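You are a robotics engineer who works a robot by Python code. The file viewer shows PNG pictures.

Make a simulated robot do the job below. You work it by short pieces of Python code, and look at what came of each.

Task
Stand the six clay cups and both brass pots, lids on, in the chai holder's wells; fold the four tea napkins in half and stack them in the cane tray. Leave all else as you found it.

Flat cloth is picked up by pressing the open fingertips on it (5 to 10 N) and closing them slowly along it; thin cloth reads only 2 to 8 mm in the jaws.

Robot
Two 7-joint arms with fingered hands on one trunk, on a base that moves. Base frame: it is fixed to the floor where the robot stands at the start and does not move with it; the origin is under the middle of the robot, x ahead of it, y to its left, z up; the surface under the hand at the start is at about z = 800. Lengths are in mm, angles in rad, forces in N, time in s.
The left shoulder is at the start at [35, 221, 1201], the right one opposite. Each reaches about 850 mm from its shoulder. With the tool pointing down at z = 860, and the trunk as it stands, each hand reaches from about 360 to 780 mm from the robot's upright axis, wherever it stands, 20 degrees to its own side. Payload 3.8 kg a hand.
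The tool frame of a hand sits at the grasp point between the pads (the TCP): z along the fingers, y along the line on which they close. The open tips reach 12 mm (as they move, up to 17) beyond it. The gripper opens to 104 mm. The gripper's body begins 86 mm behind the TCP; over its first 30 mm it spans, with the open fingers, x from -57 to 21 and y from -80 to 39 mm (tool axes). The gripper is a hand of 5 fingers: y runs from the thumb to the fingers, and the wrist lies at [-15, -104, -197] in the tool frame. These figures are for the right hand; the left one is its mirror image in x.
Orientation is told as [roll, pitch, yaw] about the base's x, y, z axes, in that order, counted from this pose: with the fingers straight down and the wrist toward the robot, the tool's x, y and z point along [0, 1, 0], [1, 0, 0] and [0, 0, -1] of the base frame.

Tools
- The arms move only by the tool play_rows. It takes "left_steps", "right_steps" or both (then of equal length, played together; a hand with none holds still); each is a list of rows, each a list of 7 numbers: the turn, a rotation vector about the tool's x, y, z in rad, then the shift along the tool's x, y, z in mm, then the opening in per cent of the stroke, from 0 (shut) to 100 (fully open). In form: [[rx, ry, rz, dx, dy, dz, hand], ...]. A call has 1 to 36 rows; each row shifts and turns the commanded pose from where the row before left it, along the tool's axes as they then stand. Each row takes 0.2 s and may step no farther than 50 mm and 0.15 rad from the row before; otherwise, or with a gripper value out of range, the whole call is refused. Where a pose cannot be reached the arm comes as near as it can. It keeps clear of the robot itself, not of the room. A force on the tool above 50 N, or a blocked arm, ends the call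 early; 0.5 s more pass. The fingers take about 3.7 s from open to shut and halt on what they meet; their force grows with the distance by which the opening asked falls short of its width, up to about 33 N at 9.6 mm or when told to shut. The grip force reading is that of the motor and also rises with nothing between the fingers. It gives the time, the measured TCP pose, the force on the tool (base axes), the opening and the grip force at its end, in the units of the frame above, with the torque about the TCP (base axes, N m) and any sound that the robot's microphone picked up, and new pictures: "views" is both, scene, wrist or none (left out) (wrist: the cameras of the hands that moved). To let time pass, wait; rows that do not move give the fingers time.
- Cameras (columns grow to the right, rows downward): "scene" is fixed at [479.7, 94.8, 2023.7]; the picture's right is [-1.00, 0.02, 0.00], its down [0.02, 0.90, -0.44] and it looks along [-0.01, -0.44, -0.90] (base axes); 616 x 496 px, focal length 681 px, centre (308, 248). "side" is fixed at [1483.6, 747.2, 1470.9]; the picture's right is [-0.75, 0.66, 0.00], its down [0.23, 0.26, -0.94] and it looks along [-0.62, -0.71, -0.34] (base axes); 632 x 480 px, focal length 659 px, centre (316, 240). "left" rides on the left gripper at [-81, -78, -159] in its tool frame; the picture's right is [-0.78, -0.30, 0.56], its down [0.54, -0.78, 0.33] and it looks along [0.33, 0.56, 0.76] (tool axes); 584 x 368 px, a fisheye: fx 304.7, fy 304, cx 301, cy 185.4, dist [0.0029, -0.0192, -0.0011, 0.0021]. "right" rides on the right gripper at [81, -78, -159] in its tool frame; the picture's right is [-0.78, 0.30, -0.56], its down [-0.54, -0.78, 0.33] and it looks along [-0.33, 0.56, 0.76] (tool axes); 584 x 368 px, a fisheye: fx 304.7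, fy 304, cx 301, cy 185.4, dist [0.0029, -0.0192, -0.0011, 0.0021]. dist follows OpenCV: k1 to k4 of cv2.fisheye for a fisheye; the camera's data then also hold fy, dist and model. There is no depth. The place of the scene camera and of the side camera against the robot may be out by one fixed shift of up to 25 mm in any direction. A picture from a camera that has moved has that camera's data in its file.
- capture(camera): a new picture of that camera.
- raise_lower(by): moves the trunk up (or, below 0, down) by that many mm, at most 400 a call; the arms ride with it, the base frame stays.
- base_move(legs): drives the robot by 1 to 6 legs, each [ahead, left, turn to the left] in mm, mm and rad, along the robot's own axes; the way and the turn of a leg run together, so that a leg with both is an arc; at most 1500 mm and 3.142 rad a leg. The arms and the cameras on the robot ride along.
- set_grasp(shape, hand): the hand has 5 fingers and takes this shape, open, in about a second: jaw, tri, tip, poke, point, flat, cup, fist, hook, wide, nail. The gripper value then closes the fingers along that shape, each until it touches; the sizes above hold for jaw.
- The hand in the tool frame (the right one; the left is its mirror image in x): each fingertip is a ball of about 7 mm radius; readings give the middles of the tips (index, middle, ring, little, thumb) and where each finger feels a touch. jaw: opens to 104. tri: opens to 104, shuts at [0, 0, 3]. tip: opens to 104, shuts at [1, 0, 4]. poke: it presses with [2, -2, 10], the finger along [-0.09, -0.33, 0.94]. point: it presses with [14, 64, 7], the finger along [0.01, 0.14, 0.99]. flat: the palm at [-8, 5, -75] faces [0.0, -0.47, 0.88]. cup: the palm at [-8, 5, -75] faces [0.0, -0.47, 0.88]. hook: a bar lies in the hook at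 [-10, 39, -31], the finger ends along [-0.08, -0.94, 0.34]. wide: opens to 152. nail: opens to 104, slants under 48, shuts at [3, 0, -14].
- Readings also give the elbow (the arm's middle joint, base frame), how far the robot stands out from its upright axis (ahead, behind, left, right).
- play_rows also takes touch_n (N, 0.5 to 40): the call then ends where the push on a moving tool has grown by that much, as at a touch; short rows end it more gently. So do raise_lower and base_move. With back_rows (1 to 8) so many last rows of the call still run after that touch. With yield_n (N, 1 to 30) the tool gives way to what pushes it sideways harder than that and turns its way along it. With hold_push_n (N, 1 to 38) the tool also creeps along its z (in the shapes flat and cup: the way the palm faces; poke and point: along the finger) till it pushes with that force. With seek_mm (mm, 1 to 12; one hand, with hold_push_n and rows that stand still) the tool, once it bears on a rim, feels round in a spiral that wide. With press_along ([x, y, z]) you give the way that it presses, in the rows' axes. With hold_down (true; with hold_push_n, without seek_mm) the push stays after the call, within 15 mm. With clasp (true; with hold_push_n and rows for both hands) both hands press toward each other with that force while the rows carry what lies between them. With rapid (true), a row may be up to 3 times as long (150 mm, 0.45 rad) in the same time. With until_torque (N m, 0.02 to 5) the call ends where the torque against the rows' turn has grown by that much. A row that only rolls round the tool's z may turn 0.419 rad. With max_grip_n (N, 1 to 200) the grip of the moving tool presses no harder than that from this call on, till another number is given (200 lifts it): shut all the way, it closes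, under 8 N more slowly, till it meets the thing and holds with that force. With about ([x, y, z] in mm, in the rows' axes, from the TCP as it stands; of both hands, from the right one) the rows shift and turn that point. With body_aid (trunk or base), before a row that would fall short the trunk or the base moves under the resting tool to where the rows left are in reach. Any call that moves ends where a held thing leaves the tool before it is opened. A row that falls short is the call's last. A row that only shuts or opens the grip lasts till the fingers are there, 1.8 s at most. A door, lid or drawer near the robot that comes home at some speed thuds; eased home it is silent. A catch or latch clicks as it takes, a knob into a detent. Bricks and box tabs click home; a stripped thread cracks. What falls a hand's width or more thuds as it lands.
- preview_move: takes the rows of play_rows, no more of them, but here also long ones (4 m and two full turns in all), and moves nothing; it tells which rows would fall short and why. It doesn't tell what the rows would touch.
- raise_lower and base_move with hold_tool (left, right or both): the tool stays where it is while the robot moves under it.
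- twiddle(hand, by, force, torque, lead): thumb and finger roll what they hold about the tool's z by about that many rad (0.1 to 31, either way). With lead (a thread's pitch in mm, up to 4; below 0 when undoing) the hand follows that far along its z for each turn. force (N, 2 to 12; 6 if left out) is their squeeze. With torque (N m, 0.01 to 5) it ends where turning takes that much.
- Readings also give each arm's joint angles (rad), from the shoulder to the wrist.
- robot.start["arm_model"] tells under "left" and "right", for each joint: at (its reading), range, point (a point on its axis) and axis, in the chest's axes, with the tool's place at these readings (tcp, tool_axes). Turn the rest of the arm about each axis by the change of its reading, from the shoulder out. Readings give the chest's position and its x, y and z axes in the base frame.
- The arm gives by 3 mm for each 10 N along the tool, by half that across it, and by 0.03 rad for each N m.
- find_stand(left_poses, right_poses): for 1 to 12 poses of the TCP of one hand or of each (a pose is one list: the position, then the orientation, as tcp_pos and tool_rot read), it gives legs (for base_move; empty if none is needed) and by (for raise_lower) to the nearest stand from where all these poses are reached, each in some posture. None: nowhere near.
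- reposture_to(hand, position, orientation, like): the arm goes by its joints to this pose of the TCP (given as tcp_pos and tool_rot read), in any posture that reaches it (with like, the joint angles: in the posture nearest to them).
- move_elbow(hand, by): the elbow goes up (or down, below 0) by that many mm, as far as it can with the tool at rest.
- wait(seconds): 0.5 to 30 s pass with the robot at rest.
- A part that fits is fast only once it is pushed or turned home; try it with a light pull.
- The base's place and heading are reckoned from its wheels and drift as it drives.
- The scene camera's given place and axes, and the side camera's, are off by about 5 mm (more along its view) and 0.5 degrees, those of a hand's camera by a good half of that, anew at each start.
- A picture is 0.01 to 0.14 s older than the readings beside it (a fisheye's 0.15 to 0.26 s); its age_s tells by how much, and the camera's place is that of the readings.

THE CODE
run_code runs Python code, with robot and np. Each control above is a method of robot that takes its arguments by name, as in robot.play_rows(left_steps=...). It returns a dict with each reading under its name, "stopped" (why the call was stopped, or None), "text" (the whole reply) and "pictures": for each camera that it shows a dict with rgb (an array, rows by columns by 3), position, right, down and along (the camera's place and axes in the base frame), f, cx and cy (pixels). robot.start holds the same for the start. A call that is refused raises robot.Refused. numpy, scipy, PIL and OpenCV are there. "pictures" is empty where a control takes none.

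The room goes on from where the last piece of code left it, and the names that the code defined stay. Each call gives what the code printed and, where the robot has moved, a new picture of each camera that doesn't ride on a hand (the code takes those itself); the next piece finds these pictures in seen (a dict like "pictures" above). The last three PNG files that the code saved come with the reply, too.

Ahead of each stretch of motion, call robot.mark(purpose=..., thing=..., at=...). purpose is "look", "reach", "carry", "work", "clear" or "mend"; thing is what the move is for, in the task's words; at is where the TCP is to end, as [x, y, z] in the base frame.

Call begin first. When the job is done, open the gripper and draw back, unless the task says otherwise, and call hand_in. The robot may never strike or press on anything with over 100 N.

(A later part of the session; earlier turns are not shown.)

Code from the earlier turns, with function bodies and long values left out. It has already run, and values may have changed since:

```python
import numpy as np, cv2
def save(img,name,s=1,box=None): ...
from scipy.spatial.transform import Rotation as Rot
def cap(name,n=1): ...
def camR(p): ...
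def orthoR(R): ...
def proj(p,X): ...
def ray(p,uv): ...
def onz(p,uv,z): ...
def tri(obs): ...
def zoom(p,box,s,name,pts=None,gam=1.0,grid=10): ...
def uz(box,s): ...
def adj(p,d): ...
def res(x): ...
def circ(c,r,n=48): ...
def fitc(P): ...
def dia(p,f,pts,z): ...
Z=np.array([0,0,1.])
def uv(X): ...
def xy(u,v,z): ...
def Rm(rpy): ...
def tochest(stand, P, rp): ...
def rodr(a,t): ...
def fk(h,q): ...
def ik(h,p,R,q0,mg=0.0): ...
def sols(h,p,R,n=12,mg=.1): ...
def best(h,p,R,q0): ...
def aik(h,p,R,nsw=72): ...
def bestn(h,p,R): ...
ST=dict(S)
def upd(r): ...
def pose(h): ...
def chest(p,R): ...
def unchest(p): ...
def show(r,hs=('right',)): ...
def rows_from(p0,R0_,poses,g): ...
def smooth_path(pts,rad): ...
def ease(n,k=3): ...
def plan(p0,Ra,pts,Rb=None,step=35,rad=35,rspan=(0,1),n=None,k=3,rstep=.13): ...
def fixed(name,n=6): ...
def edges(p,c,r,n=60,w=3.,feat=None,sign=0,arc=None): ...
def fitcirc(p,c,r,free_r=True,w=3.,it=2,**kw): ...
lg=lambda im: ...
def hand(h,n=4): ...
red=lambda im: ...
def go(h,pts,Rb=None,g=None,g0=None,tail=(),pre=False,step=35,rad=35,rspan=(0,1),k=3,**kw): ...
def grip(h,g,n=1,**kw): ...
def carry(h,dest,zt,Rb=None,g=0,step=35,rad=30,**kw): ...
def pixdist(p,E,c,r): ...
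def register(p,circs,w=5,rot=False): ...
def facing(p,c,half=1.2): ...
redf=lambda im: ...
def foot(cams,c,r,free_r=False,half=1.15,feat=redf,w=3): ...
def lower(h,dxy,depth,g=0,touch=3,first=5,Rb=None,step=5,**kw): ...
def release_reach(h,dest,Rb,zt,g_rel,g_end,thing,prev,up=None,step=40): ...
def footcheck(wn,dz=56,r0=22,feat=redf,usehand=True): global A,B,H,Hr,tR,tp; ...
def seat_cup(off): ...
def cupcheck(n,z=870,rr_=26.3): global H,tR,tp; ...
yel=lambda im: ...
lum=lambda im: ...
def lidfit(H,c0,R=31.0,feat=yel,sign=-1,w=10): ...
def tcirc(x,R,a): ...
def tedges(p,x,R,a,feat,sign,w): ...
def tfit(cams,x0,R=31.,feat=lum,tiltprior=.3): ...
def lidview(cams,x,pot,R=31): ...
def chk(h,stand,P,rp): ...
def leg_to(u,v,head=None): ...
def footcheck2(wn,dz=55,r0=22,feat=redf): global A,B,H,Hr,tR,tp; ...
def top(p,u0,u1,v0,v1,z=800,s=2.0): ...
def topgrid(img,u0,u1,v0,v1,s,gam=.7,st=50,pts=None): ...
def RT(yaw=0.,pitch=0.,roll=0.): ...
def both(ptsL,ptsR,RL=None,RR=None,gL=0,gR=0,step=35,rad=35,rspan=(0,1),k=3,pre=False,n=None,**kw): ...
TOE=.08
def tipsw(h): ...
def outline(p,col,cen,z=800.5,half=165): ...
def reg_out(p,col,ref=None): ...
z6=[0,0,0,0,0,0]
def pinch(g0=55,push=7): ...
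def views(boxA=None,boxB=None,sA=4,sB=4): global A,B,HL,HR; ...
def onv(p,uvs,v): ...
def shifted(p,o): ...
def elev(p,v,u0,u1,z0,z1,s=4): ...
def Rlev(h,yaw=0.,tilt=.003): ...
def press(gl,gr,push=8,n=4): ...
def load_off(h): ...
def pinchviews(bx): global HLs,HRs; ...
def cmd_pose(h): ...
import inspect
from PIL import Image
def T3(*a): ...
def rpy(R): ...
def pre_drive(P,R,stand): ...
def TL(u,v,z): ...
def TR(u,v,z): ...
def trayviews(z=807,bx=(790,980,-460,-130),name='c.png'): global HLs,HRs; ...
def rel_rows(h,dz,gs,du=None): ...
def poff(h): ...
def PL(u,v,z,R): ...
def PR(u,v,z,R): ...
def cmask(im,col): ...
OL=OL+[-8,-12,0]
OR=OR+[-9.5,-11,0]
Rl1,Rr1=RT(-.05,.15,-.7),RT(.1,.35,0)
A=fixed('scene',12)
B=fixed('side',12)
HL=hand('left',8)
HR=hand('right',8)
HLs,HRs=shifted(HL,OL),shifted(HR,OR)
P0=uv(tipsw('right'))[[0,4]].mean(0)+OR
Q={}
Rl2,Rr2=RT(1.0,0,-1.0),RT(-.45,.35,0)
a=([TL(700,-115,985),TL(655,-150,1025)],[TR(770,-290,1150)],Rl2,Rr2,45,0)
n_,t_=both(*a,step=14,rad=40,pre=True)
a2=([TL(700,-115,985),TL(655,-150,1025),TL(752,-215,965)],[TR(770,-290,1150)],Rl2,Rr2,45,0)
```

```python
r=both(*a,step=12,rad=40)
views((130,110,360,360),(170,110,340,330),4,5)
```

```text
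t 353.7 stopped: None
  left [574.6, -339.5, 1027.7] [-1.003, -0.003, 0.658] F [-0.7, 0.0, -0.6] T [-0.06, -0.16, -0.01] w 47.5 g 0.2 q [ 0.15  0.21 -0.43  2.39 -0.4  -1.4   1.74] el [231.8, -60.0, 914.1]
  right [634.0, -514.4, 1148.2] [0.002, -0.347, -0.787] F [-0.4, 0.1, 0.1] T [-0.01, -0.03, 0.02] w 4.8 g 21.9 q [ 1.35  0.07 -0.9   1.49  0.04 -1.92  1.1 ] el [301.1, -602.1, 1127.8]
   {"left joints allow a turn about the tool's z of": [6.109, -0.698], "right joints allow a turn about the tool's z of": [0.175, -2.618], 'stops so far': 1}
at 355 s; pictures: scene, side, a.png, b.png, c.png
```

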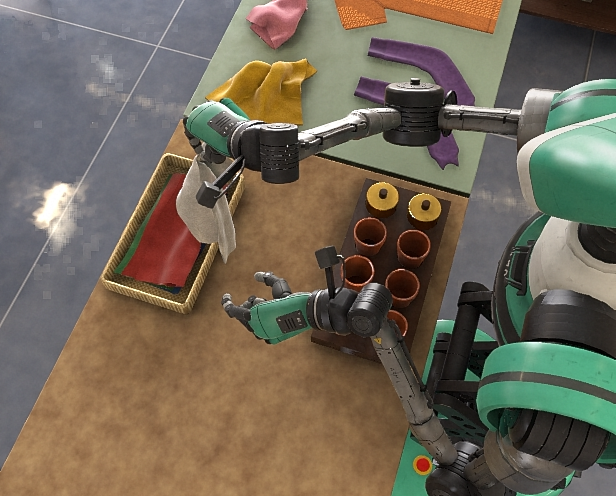

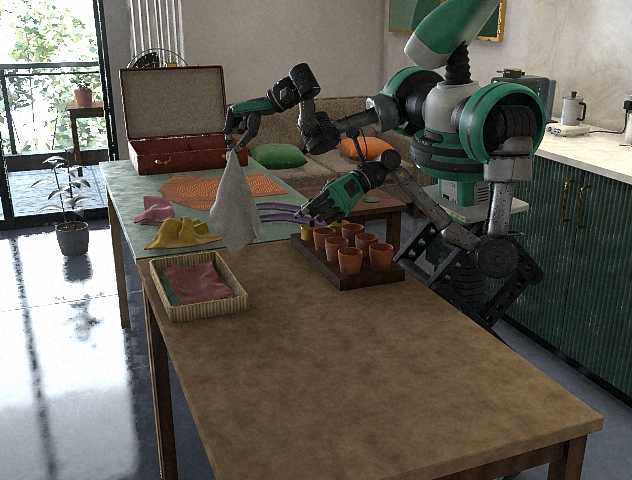

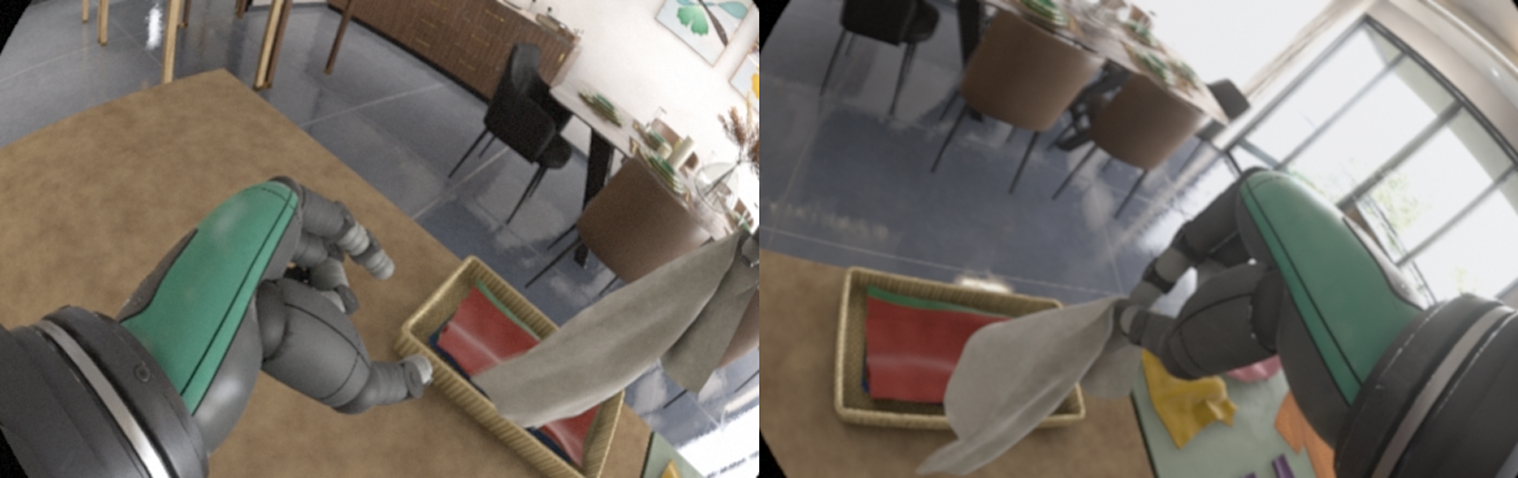

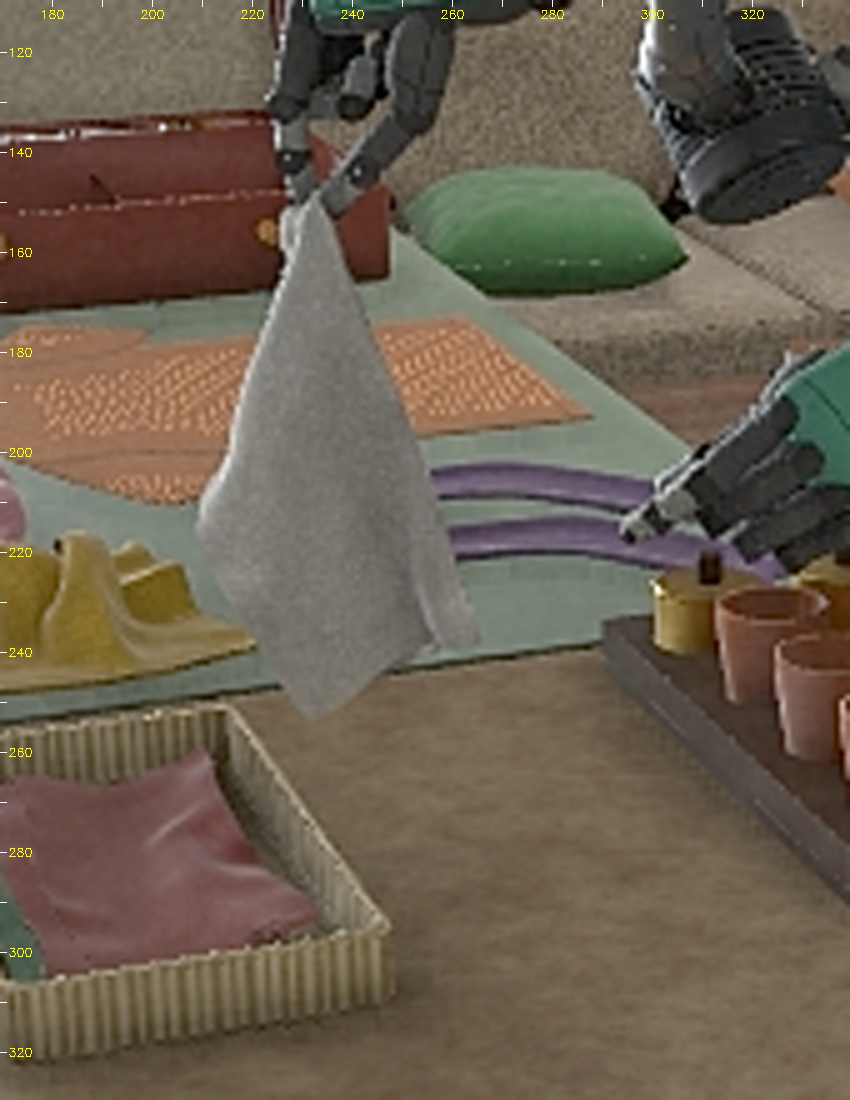

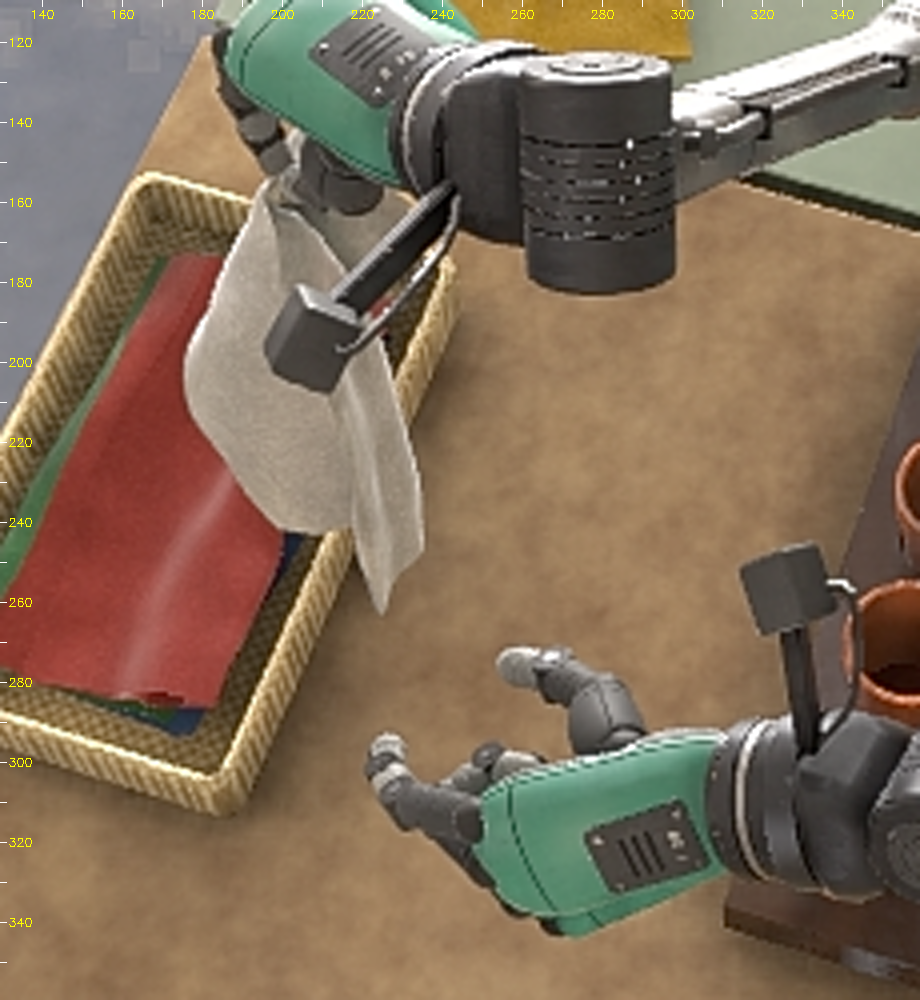

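```python
A=fixed('scene',12);B=fixed('side',12);HL=hand('left',8);HR=hand('right',8)
def z2(p,box,s,gam):
    zoom(p,box,s,'t.png',gam=gam); return np.array(Image.open('t.png'))
def hcat(L):
    H=max(i.shape[0] for i in L); return np.hstack([np.pad(i,((0,H-i.shape[0]),(0,4),(0,0))) for i in L])
import os
i1=hcat([z2(A,(190,200,250,275),10,1.3),z2(B,(225,190,280,260),11,.9)])
i2=hcat([z2(HL,(340,220,480,345),5,.8),z2(HR,(110,280,230,368),6,.8)])
os.remove('t.png'); Image.fromarray(i1).save('a.png'); Image.fromarray(i2).save('b.png')
```

```text
at 355 s; pictures: a.png, b.png
```

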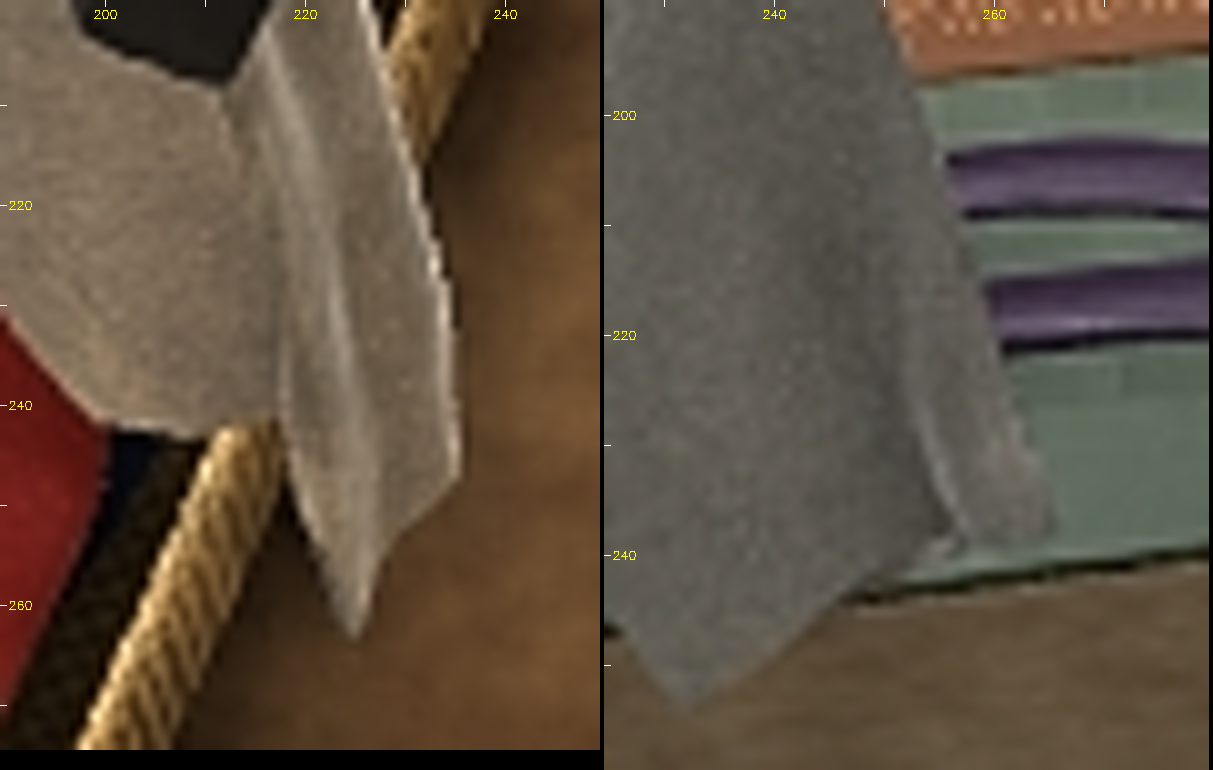

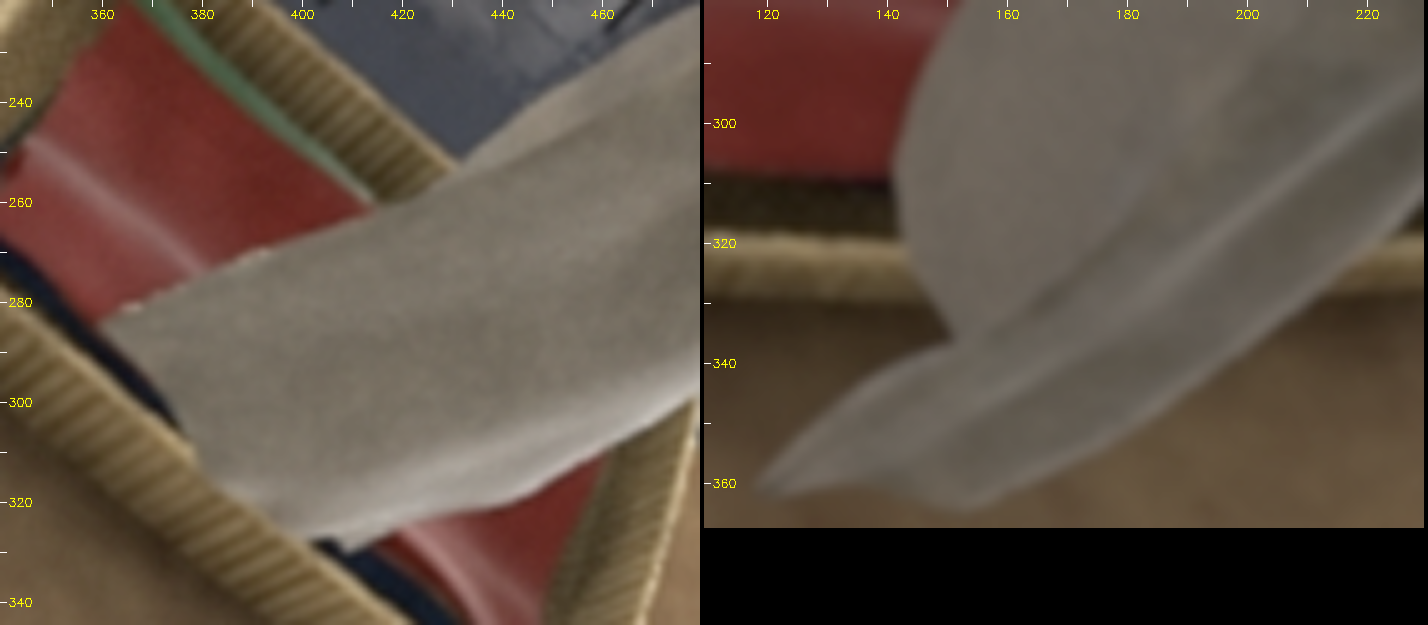

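```python
HLs,HRs=shifted(HL,OL),shifted(HR,OR)
P0=uv(tipsw('right'))[[0,4]].mean(0)+OR; print('pinch',P0)
def TT(nm,a):
    r_=tri(a); q=uv(r_[0]); print(nm,[list(x) for x in r_[1]],q.round(1),'d',np.linalg.norm(q-P0).round(0),'| A',proj(A,r_[0]).round(0),'B',proj(B,r_[0]).round(0),'L',proj(HLs,r_[0]).round(0),'R',proj(HRs,r_[0]).round(0)); return q
T1=TT('T1',[(A,(225,263.5)),(HLs,(360,284.5)),(HRs,(118,361))])
T2=TT('T2',[(A,(235.5,247.5)),(HRs,(152,364))])
T2b=TT('T2b',[(A,(235.5,247.5)),(HLs,(393,327))])
T2c=TT('T2c',[(A,(235.5,247.5)),(B,(265.5,238.5))])
Cn=TT('cor',[(A,(200,242)),(B,(232,254))])
J=TT('J',[(A,(217.5,242.5)),(B,(255,239))])
print(uv(tipsw('left'))[[0,4]]+OL, proj(A,tipsw('left')[[0,4]]+xy(*OL)),proj(B,tipsw('left')[[0,4]]+xy(*OL)))
```

```text
pinch [ 770.641 -288.598 1147.422]
T1 [[np.float64(1.0), np.float64(-0.5)], [np.float64(-0.6), np.float64(-0.2)], [np.float64(-0.8), np.float64(-1.4)]] [ 728.  -209.4  937.2] d 229.0 | A [[226. 263.]] B [[265. 241.]] L [[359. 284.]] R [[117. 360.]]
T2 [[np.float64(0.6), np.float64(-0.3)], [np.float64(-0.9), np.float64(-0.7)]] [ 726.2 -250.3  922.6] d 232.0 | A [[236. 247.]] B [[261. 241.]] L [[380. 315.]] R [[151. 363.]]
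T2b [[np.float64(1.3), np.float64(-5.1)], [np.float64(-7.7), np.float64(-3.3)]] [ 732.2 -265.5  909.2] d 242.0 | A [[237. 242.]] B [[257. 244.]] L [[385. 324.]] R [[160. 359.]]
T2c [[np.float64(1.4), np.float64(1.6)], [np.float64(-1.5), np.float64(-0.6)]] [ 721.  -243.2  931.9] d 226.0 | A [[237. 249.]] B [[264. 238.]] L [[378. 312.]] R [[148. 367.]]
cor [[np.float64(-0.0), np.float64(-0.0)], [np.float64(0.0), np.float64(0.0)]] [ 799.5 -249.3  899.4] d 253.0 | A [[200. 242.]] B [[232. 254.]] L [[394. 280.]] R [[139. 307.]]
J [[np.float64(2.4), np.float64(2.8)], [np.float64(-2.5), np.float64(-1.1)]] [ 750.9 -238.4  937.5] d 217.0 | A [[220. 245.]] B [[252. 238.]] L [[389. 288.]] R [[141. 340.]]
[[ 674.307 -125.819 1022.658]
 [ 639.52  -177.878 1023.614]] [[232.469 295.411]
 [264.436 272.93 ]] [[299.247 213.444]
 [305.496 204.942]]
at 355 s; pictures: none, as the robot has not moved
```

```python
HL=hand('left',8); HLs=shifted(HL,OL)
zoom(HL,(340,160,584,345),5,'a.png',gam=.9)
c=uv(HLs['position']); print('cam',c)
for q,ds in (((380,315),(232,)),((393,327),(228,234,240)),((403,328),(228,236,244)),((408,330),(228,236,244,255)),((440,320),(190,200,210))):
    d=uv(ray(HLs,q)[0]); 
    for D in ds:
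        b=d@(c-P0); disc=b*b-((c-P0)@(c-P0)-D*D)
        if disc>0:
            for t in (-b-np.sqrt(disc),-b+np.sqrt(disc)):
                X=c+t*d
                if 650<X[0]<900: print(q,D,X.round(0),'A',proj(A,xy(*X)).round(0),'B',proj(B,xy(*X)).round(0),'R',proj(HRs,xy(*X)).round(0))
```

```text
cam [ 535.611 -165.95  1179.8  ]
(380, 315) 232 [ 726. -250.  923.] A [[236. 247.]] B [[261. 241.]] R [[151. 363.]]
(393, 327) 228 [ 724. -269.  925.] A [[241. 238.]] B [[260. 237.]] R [[168. 365.]]
(393, 327) 234 [ 729. -272.  918.] A [[239. 238.]] B [[257. 240.]] R [[168. 361.]]
(393, 327) 240 [ 735. -275.  911.] A [[237. 237.]] B [[255. 243.]] R [[168. 357.]]
(403, 328) 228 [ 733. -281.  923.] A [[239. 232.]] B [[255. 237.]] R [[176. 357.]]
(403, 328) 236 [ 740. -286.  913.] A [[236. 231.]] B [[251. 240.]] R [[176. 352.]]
(403, 328) 244 [ 747. -290.  905.] A [[234. 230.]] B [[248. 244.]] R [[176. 348.]]
(408, 330) 228 [ 736. -288.  922.] A [[239. 228.]] B [[253. 237.]] R [[181. 355.]]
(408, 330) 236 [ 743. -293.  913.] A [[236. 227.]] B [[250. 240.]] R [[181. 350.]]
(408, 330) 244 [ 750. -297.  904.] A [[234. 227.]] B [[247. 243.]] R [[181. 346.]]
(408, 330) 255 [ 758. -302.  893.] A [[232. 226.]] B [[243. 247.]] R [[181. 340.]]
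(440, 320) 190 [ 743. -300.  960.] A [[235. 212.]] B [[248. 221.]] R [[201. 343.]]
(440, 320) 200 [ 753. -306.  949.] A [[232. 210.]] B [[244. 225.]] R [[201. 336.]]
(440, 320) 210 [ 763. -312.  939.] A [[229. 209.]] B [[239. 228.]] R [[201. 330.]]
at 355 s; pictures: a.png
```

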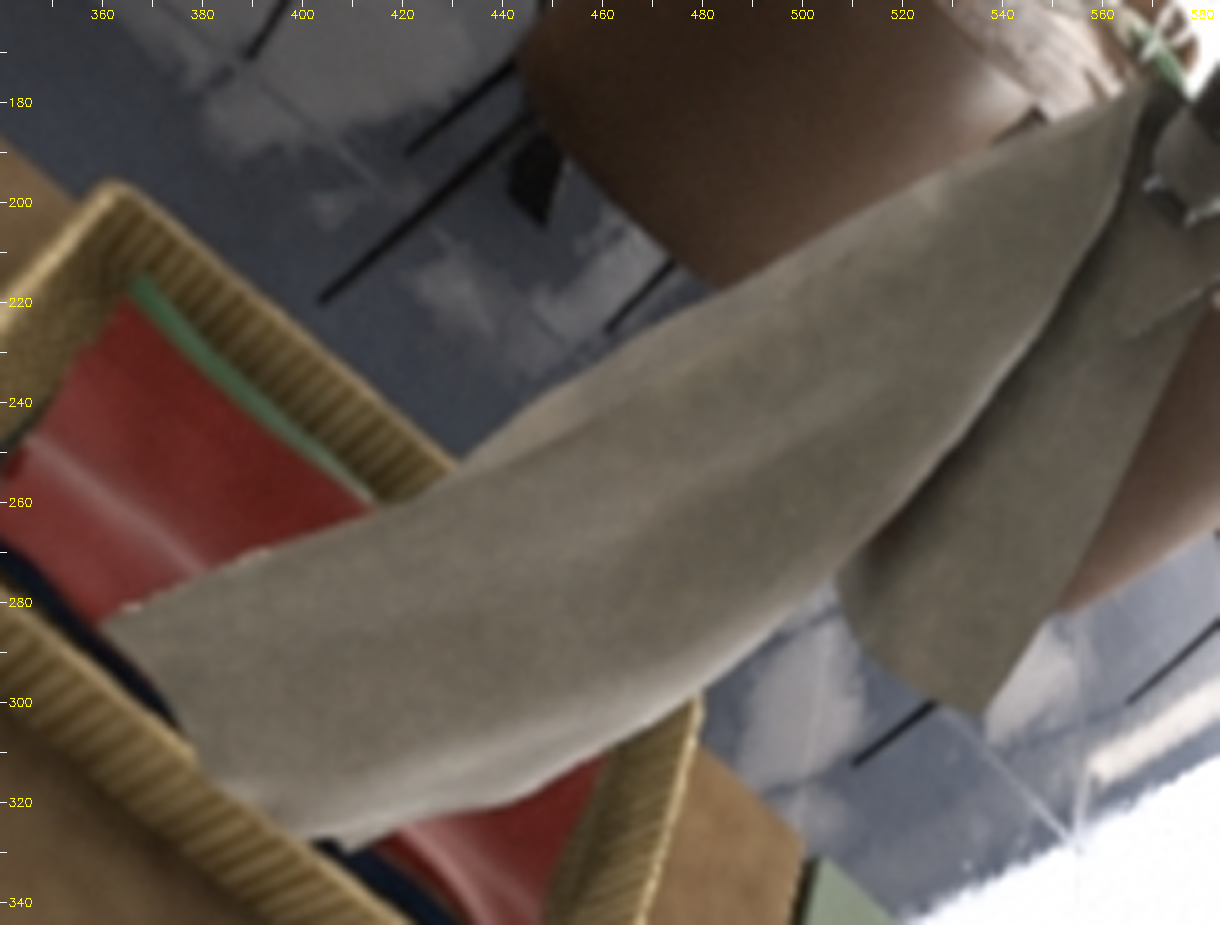

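```python
Rl3=RT(.36,0,-1.05); zt=uv(Rl3[:,2]); print(zt)
cdir=(P0-T1)/np.linalg.norm(P0-T1); PG=T1+21*cdir+16*np.array([.29,-.87,-.39]); PP=PG-55*zt; print(PG,PP)
print(go('left',[TL(*PP),TL(*PG)],Rl3,45,step=12,rad=5,rspan=(0,.55),pre=True)[:200])
r=go('left',[TL(*PP)],Rl3,45,step=10)
views((170,180,300,340),(200,170,340,280),6,7)
```

```text
[ 0.306 -0.812 -0.498]
[ 736.589 -230.616  950.268] [ 719.782 -185.966  977.634]
every row is in reach
left fingertips at the last pose, as now bent (base frame): [[655.0, -447.0, 950.0], [620.0, -399.0, 968.0], [616.0, -384.0, 958.0], [615.0, -372.0, 952.0], [593.0, -447.0, 951.0
t 357.8 stopped: None
  left [623.3, -396.0, 979.3] [-1.049, 0.003, 0.016] F [-0.2, 0.3, -0.7] T [-0.13, -0.07, -0.02] w 47.5 g 0.1 q [ 0.33  0.51 -0.35  1.99  0.58 -0.83  1.27] el [302.0, 6.1, 955.8]
   {"left joints allow a turn about the tool's z of": [0.524, -2.269], 'stops so far': 1}
at 358 s; pictures: scene, side, a.png, b.png, c.png
```

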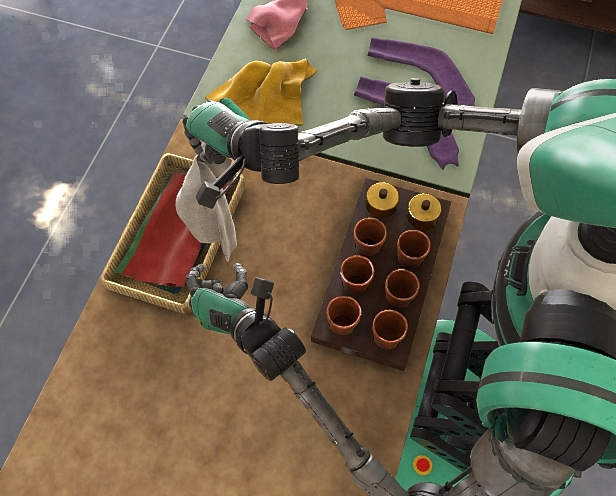

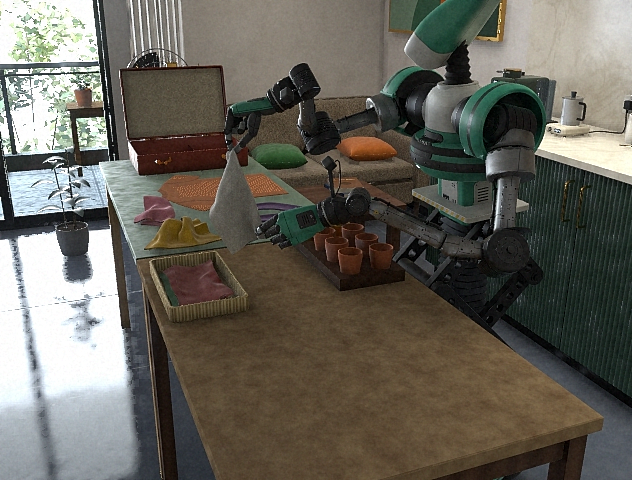

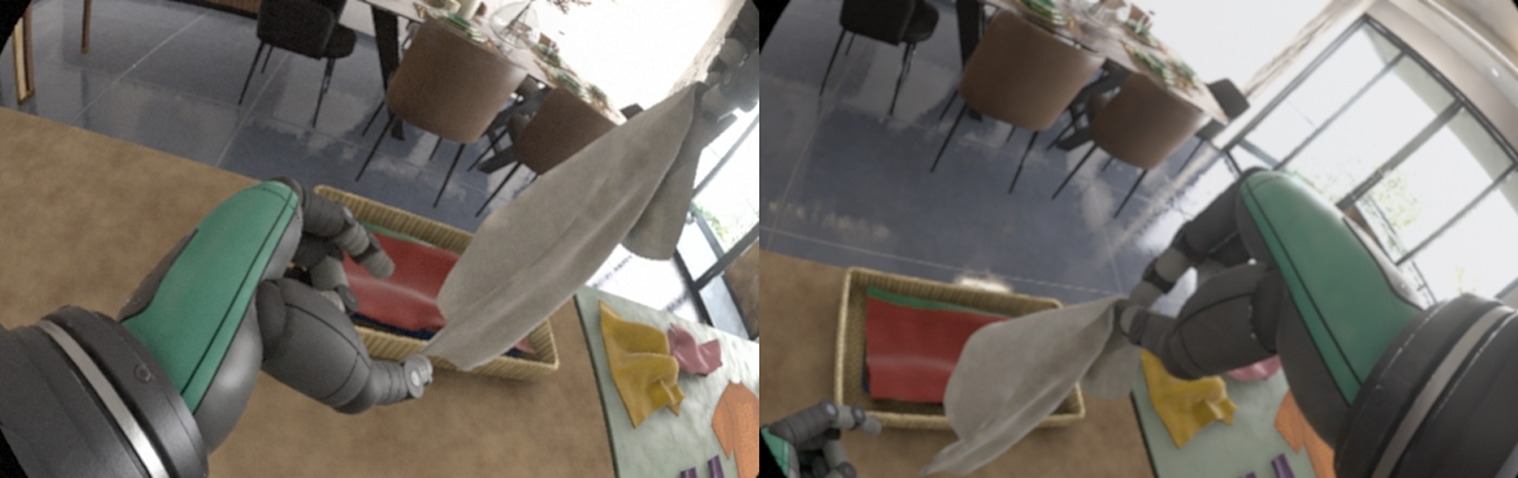

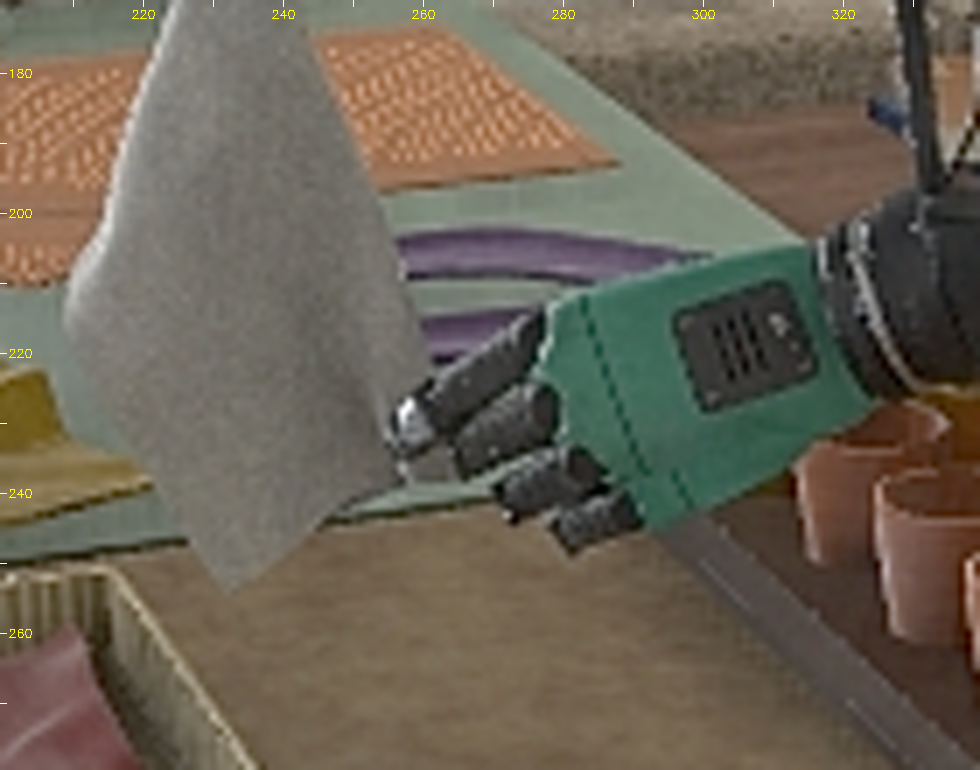

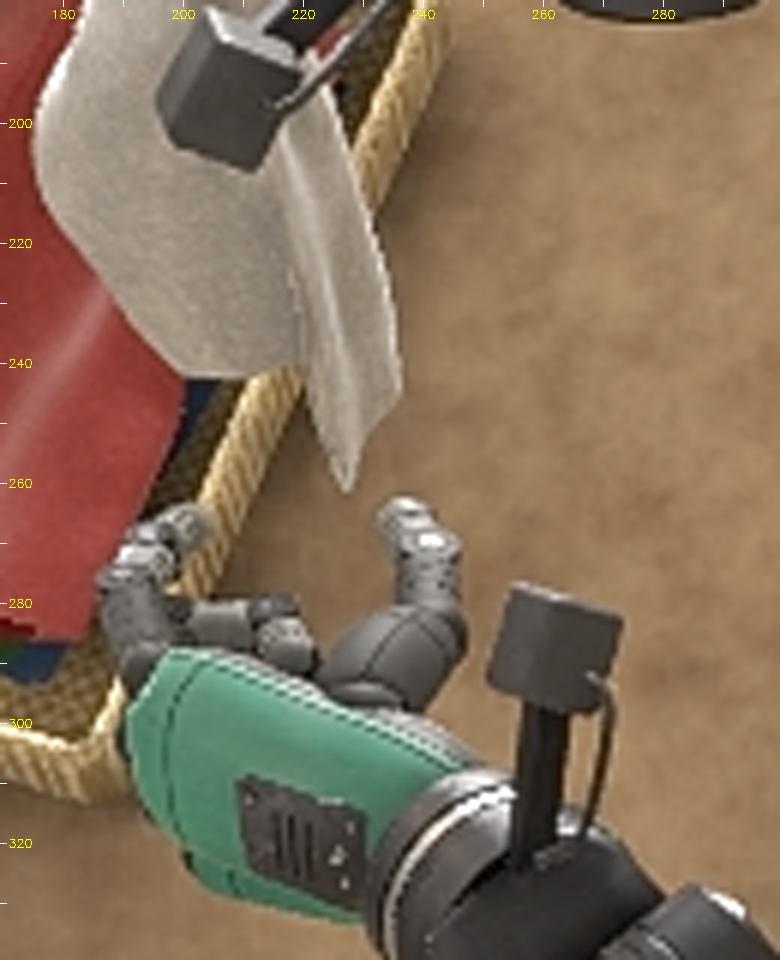

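```python
A=fixed('scene',10);B=fixed('side',10);HL=hand('left',8);HR=hand('right',8); HLs,HRs=shifted(HL,OL),shifted(HR,OR)
tw=tipsw('left')[[0,4]]+xy(*OL); print(proj(A,tw),proj(HRs,tw),proj(HLs,tw))
i1=hcat([z2(A,(185,215,250,285),9,1.2),z2(HL,(280,180,420,300),5,.9)]); i2=z2(HR,(20,290,200,368),7,.8)
os.remove('t.png'); Image.fromarray(i1).save('a.png'); Image.fromarray(i2).save('b.png')
```

```text
[[205.268 265.301]
 [242.251 264.365]] [[ 89.805 330.789]
 [118.777 394.407]] [[295.135 204.948]
 [323.962 287.046]]
at 358 s; pictures: a.png, b.png
```

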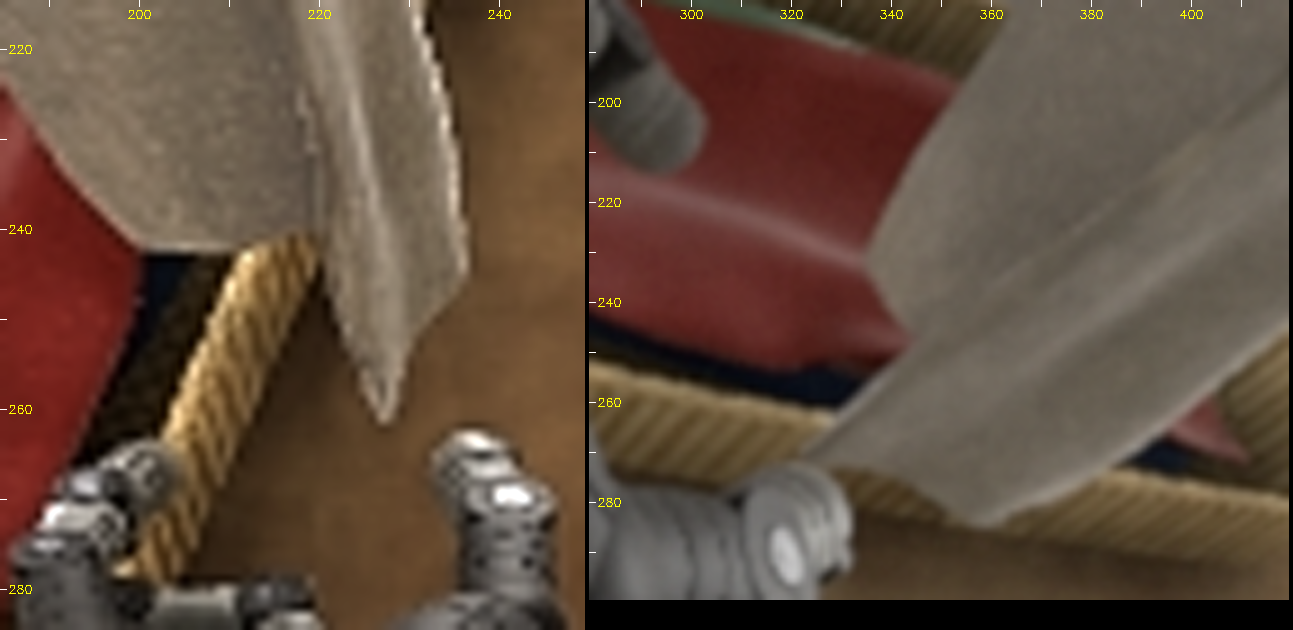

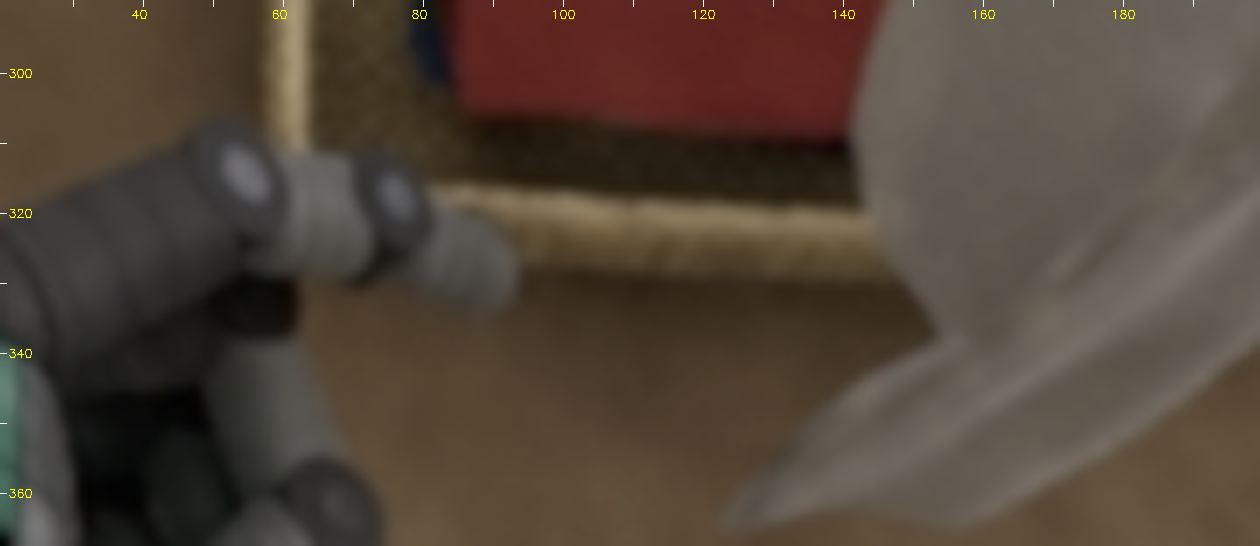

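```python
from scipy.optimize import least_squares
t0=tipsw('left')[[0,4]]
def res(x):
    o=x[:3]; T=xy(*x[3:6]); T2_=xy(*x[6:9]); w=t0+xy(*o); H=shifted(HL,o)
    return np.r_[(proj(A,w)-[[200.5,266.5],[236.5,266.5]]).ravel(),proj(HRs,w[0])[0]-[87,328],
      proj(A,T)[0]-[227.5,262],proj(HRs,T)[0]-[122,365],proj(H,T)[0]-[321,273],
      proj(A,T2_)[0]-[236.5,245],proj(HRs,T2_)[0]-[156,364.5],proj(H,T2_)[0]-[358,284.5],(o-OL)/6]
s=least_squares(res,np.r_[OL,T1,T2]); print(s.x.round(1),s.fun.round(1))
O2=s.x[:3]; T1=s.x[3:6]; T2=s.x[6:9]
p,R=pose('left'); ptrue=p+xy(*O2)
for nm,X in (('T1',T1),('T2',T2),('pinchR',P0)): print(nm,(R.T@(xy(*X)-ptrue)).round(1))
cdir=(P0-T1)/np.linalg.norm(P0-T1); print('crease dir in tool',(R.T@xy(*cdir)).round(2))
```

```text
[   3.8  -19.1   -5.2  723.1 -212.5  940.   724.9 -252.6  929.6] [ 2.   0.1  2.9 -0.9 -0.2 -1.5  1.6 -0.4 -0.9 -1.   0.2  0.2  0.4 -0.4 -1.1 -0.7  0.5  0.6  0.7  0.4 -0.4]
T1 [ 16.4 -10.2  39.8]
T2 [  6.5 -22.5  78.2]
pinchR [-207.2    7.1   12.6]
crease dir in tool [-0.99  0.08 -0.12]
at 358 s; pictures: none, as the robot has not moved
```

```python
OL=np.array([2.5,-20,-4.5])
rows=[[0,0,0,-3,-4.5,10,45.],[0,0,0,-3,-4.5,12,45.],[0,0,0,0,0,12,45.],[0,0,0,0,0,10,45.],[0,0,0,0,0,6,45.],[0,0,0,0,0,3,45.]]+[z6+[0.]]*3
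r=upd(robot.play_rows(left_steps=rows,max_grip_n=14)); show(r,('left','right')); print(r['left_fingertips'],poff('left'))
views((170,180,300,320),(200,170,340,280),6,7)
```

```text
t 362.7 stopped: None
  left [615.0, -445.5, 958.1] [-1.049, 0.003, 0.016] F [0.2, 0.0, -0.8] T [-0.12, -0.05, -0.03] w 0.0 g 13.8 q [ 0.36  0.37 -0.43  1.91  0.43 -0.81  1.3 ] el [300.2, -35.0, 941.8]
  right [634.1, -514.8, 1147.6] [0.001, -0.347, -0.796] F [-0.7, 0.6, -0.2] T [-0.08, -0.07, -0.01] w 4.8 g 21.9 q [ 1.35  0.07 -0.9   1.49  0.04 -1.93  1.1 ] el [300.8, -601.2, 1128.9]
   {'left_mean force': [0.19, 0.07, -0.9], 'right_mean force': [-0.6, 0.42, -0.06], "left joints allow a turn about the tool's z of": [5.934, -2.443], 'stops so far': 1}
[[-2.1, 3.4, 4.0], [9.0, -3.3, -56.0], [24.8, -7.0, -62.1], [35.9, -7.5, -69.1], [0.1, -9.9, 4.2]] [-1.   -3.25  0.  ]
at 363 s; pictures: scene, side, a.png, b.png, c.png
```

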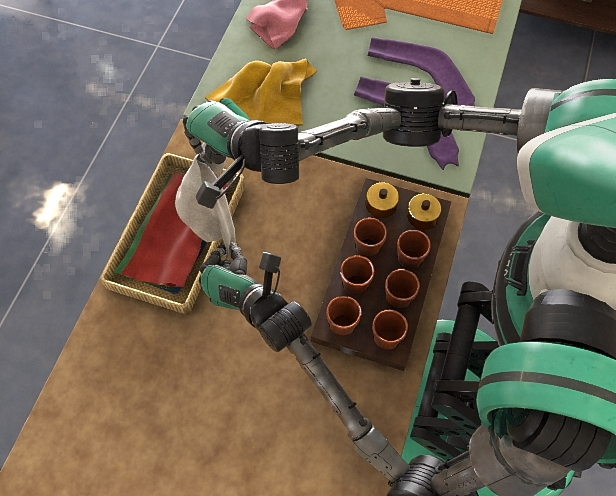

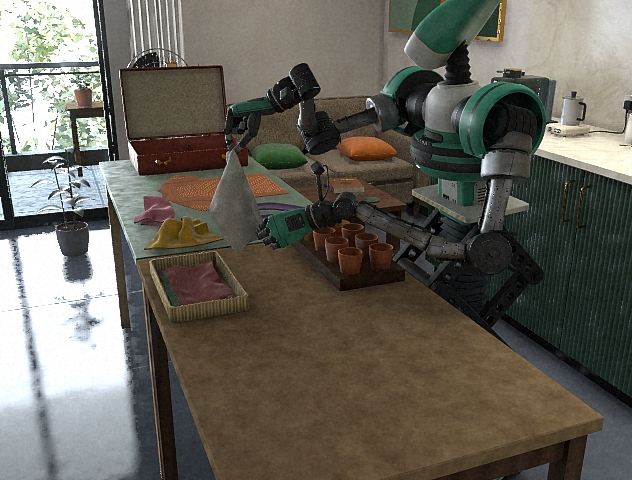

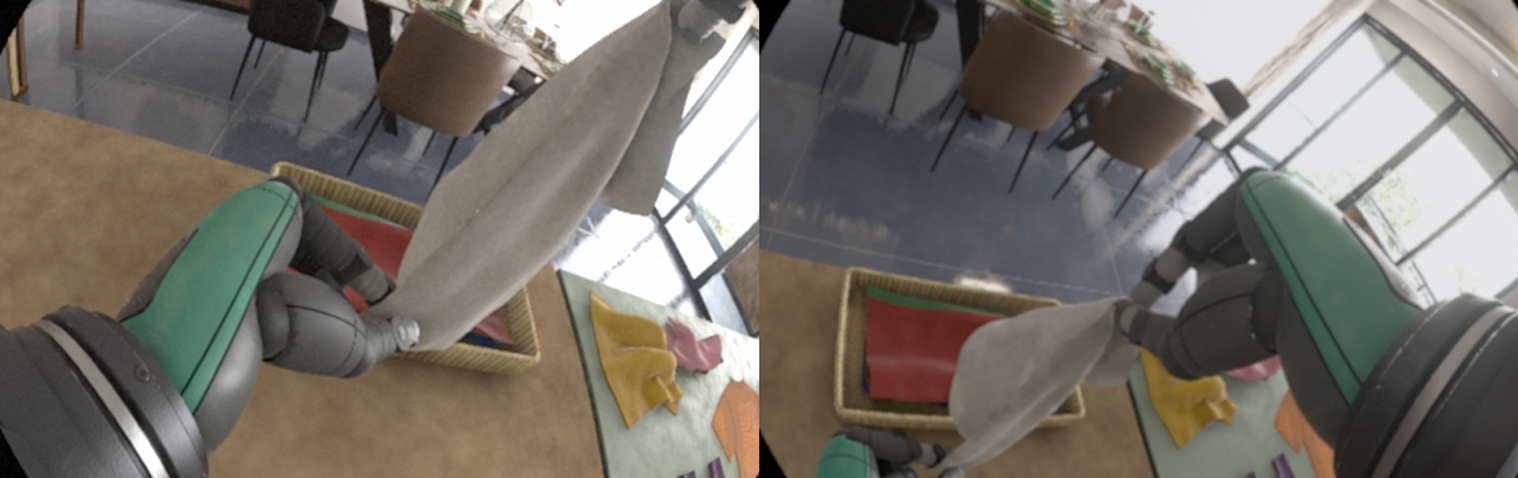

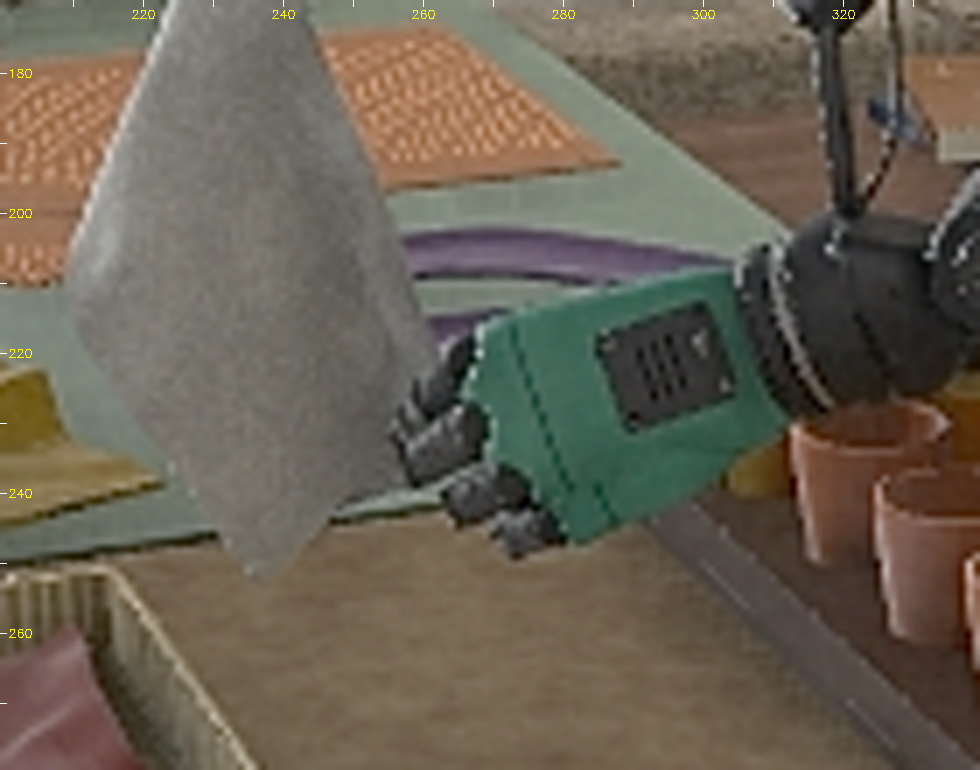

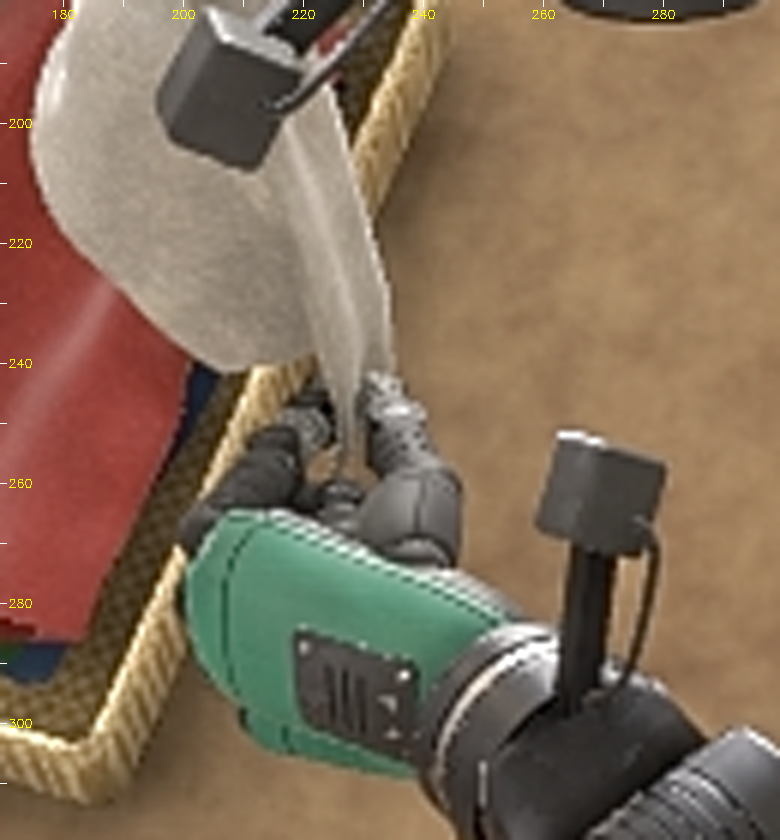

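```python
Lp=uv(tipsw('left'))[[0,4]].mean(0)+OL; Rp=uv(tipsw('right'))[[0,4]].mean(0)+OR; D0=np.linalg.norm(Lp-Rp); print(Lp,Rp,D0)
from scipy.spatial.transform import Slerp
pl,Rl=pose('left'); pr,Rr=pose('right'); RlE,RrE=RT(-TOE,.25),RT(TOE,.25)
SL=Slerp([0,1],Rot.from_matrix([Rl,RlE])); SR=Slerp([0,1],Rot.from_matrix([Rr,RrE]))
d0=(Lp-Rp)/D0; d1=np.array([0,1.,0]); om=np.arccos(d0@d1); M0=(Lp+Rp)/2; M1=np.array([860,-297,1012.])
offL=np.array(ST['left_fingertips'])[[0,4]].mean(0); offR=np.array(ST['right_fingertips'])[[0,4]].mean(0)
n=22; psL=[];psR=[]
for i in range(1,n+1):
    t=i/n; s_=t*t*(3-2*t)*.6+.4*t
    d=(np.sin((1-s_)*om)*d0+np.sin(s_*om)*d1)/np.sin(om); M=M0+(M1-M0)*s_; D=D0-3*np.sin(np.pi*s_)
    a_=SL(s_).as_matrix(); b_=SR(s_).as_matrix()
    psL.append((xy(*(M+d*D/2-OL))-a_@offL,a_)); psR.append((xy(*(M-d*D/2-OR))-b_@offR,b_))
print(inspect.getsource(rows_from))
print(type(plan(pl,Rl,[pl+Z],Rl)[0]))
```

```text
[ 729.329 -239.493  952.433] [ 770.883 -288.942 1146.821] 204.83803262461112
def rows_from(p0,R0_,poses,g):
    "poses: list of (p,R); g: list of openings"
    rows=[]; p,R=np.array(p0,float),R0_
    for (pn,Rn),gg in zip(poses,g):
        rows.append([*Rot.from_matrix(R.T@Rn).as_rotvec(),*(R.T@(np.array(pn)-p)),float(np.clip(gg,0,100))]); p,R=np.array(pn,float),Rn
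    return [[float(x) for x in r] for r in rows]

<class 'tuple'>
at 363 s; pictures: none, as the robot has not moved
```

```python
args=dict(left_steps=rows_from(pl,Rl,psL,[0]*n),right_steps=rows_from(pr,Rr,psR,[0]*n))
t_=robot.preview_move(**args)['text']; print(t_[:300])
if t_.startswith('every'):
    r=upd(robot.play_rows(**args)); show(r,('left','right')); print(r['left_fingertips'],r['right_fingertips'])
    views((90,100,260,320),(150,170,270,320),4,6)
```

```text
every row is in reach
left fingertips at the last pose, as now bent (base frame): [[755.0, -454.0, 1018.0], [740.0, -435.0, 1076.0], [742.0, -418.0, 1082.0], [746.0, -408.0, 1086.0], [745.0, -447.0, 1015.0]]
right fingertips at the last pose, as now bent (base frame): [[689.0, -648.0, 1012.0], [665.
t 367.9 stopped: None
  left [752.4, -450.8, 1021.3] [0.0, -0.248, -0.423] F [-0.1, 0.0, -0.1] T [-0.02, -0.03, 0.0] w 0.0 g 13.6 q [ 1.16  0.28 -0.82  1.3   0.41 -1.2   0.61] el [441.1, -120.1, 1082.9]
  right [682.7, -648.5, 1012.9] [0.0, -0.255, -0.258] F [-0.3, 0.6, -0.1] T [-0.07, -0.03, -0.05] w 4.8 g 21.8 q [ 1.09  0.43 -0.74  1.39  0.46 -1.17  0.54] el [227.1, -687.0, 1072.0]
   {"left joints allow a turn about the tool's z of": [1.396, -1.222], "right joints allow a turn about the tool's z of": [1.571, -1.396], 'stops so far': 1}
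[[-2.1, 3.4, 4.0], [9.3, -2.4, -57.8], [24.7, -4.2, -66.3], [37.5, -5.6, -71.1], [0.1, -9.9, 4.2]] [[2.0, 5.0, 3.5], [-7.6, -1.7, -58.9], [-25.1, -3.2, -65.3], [-37.3, -5.7, -69.5], [0.2, -7.6, 2.0]]
at 370 s; pictures: scene, side, a.png, b.png, c.png
```

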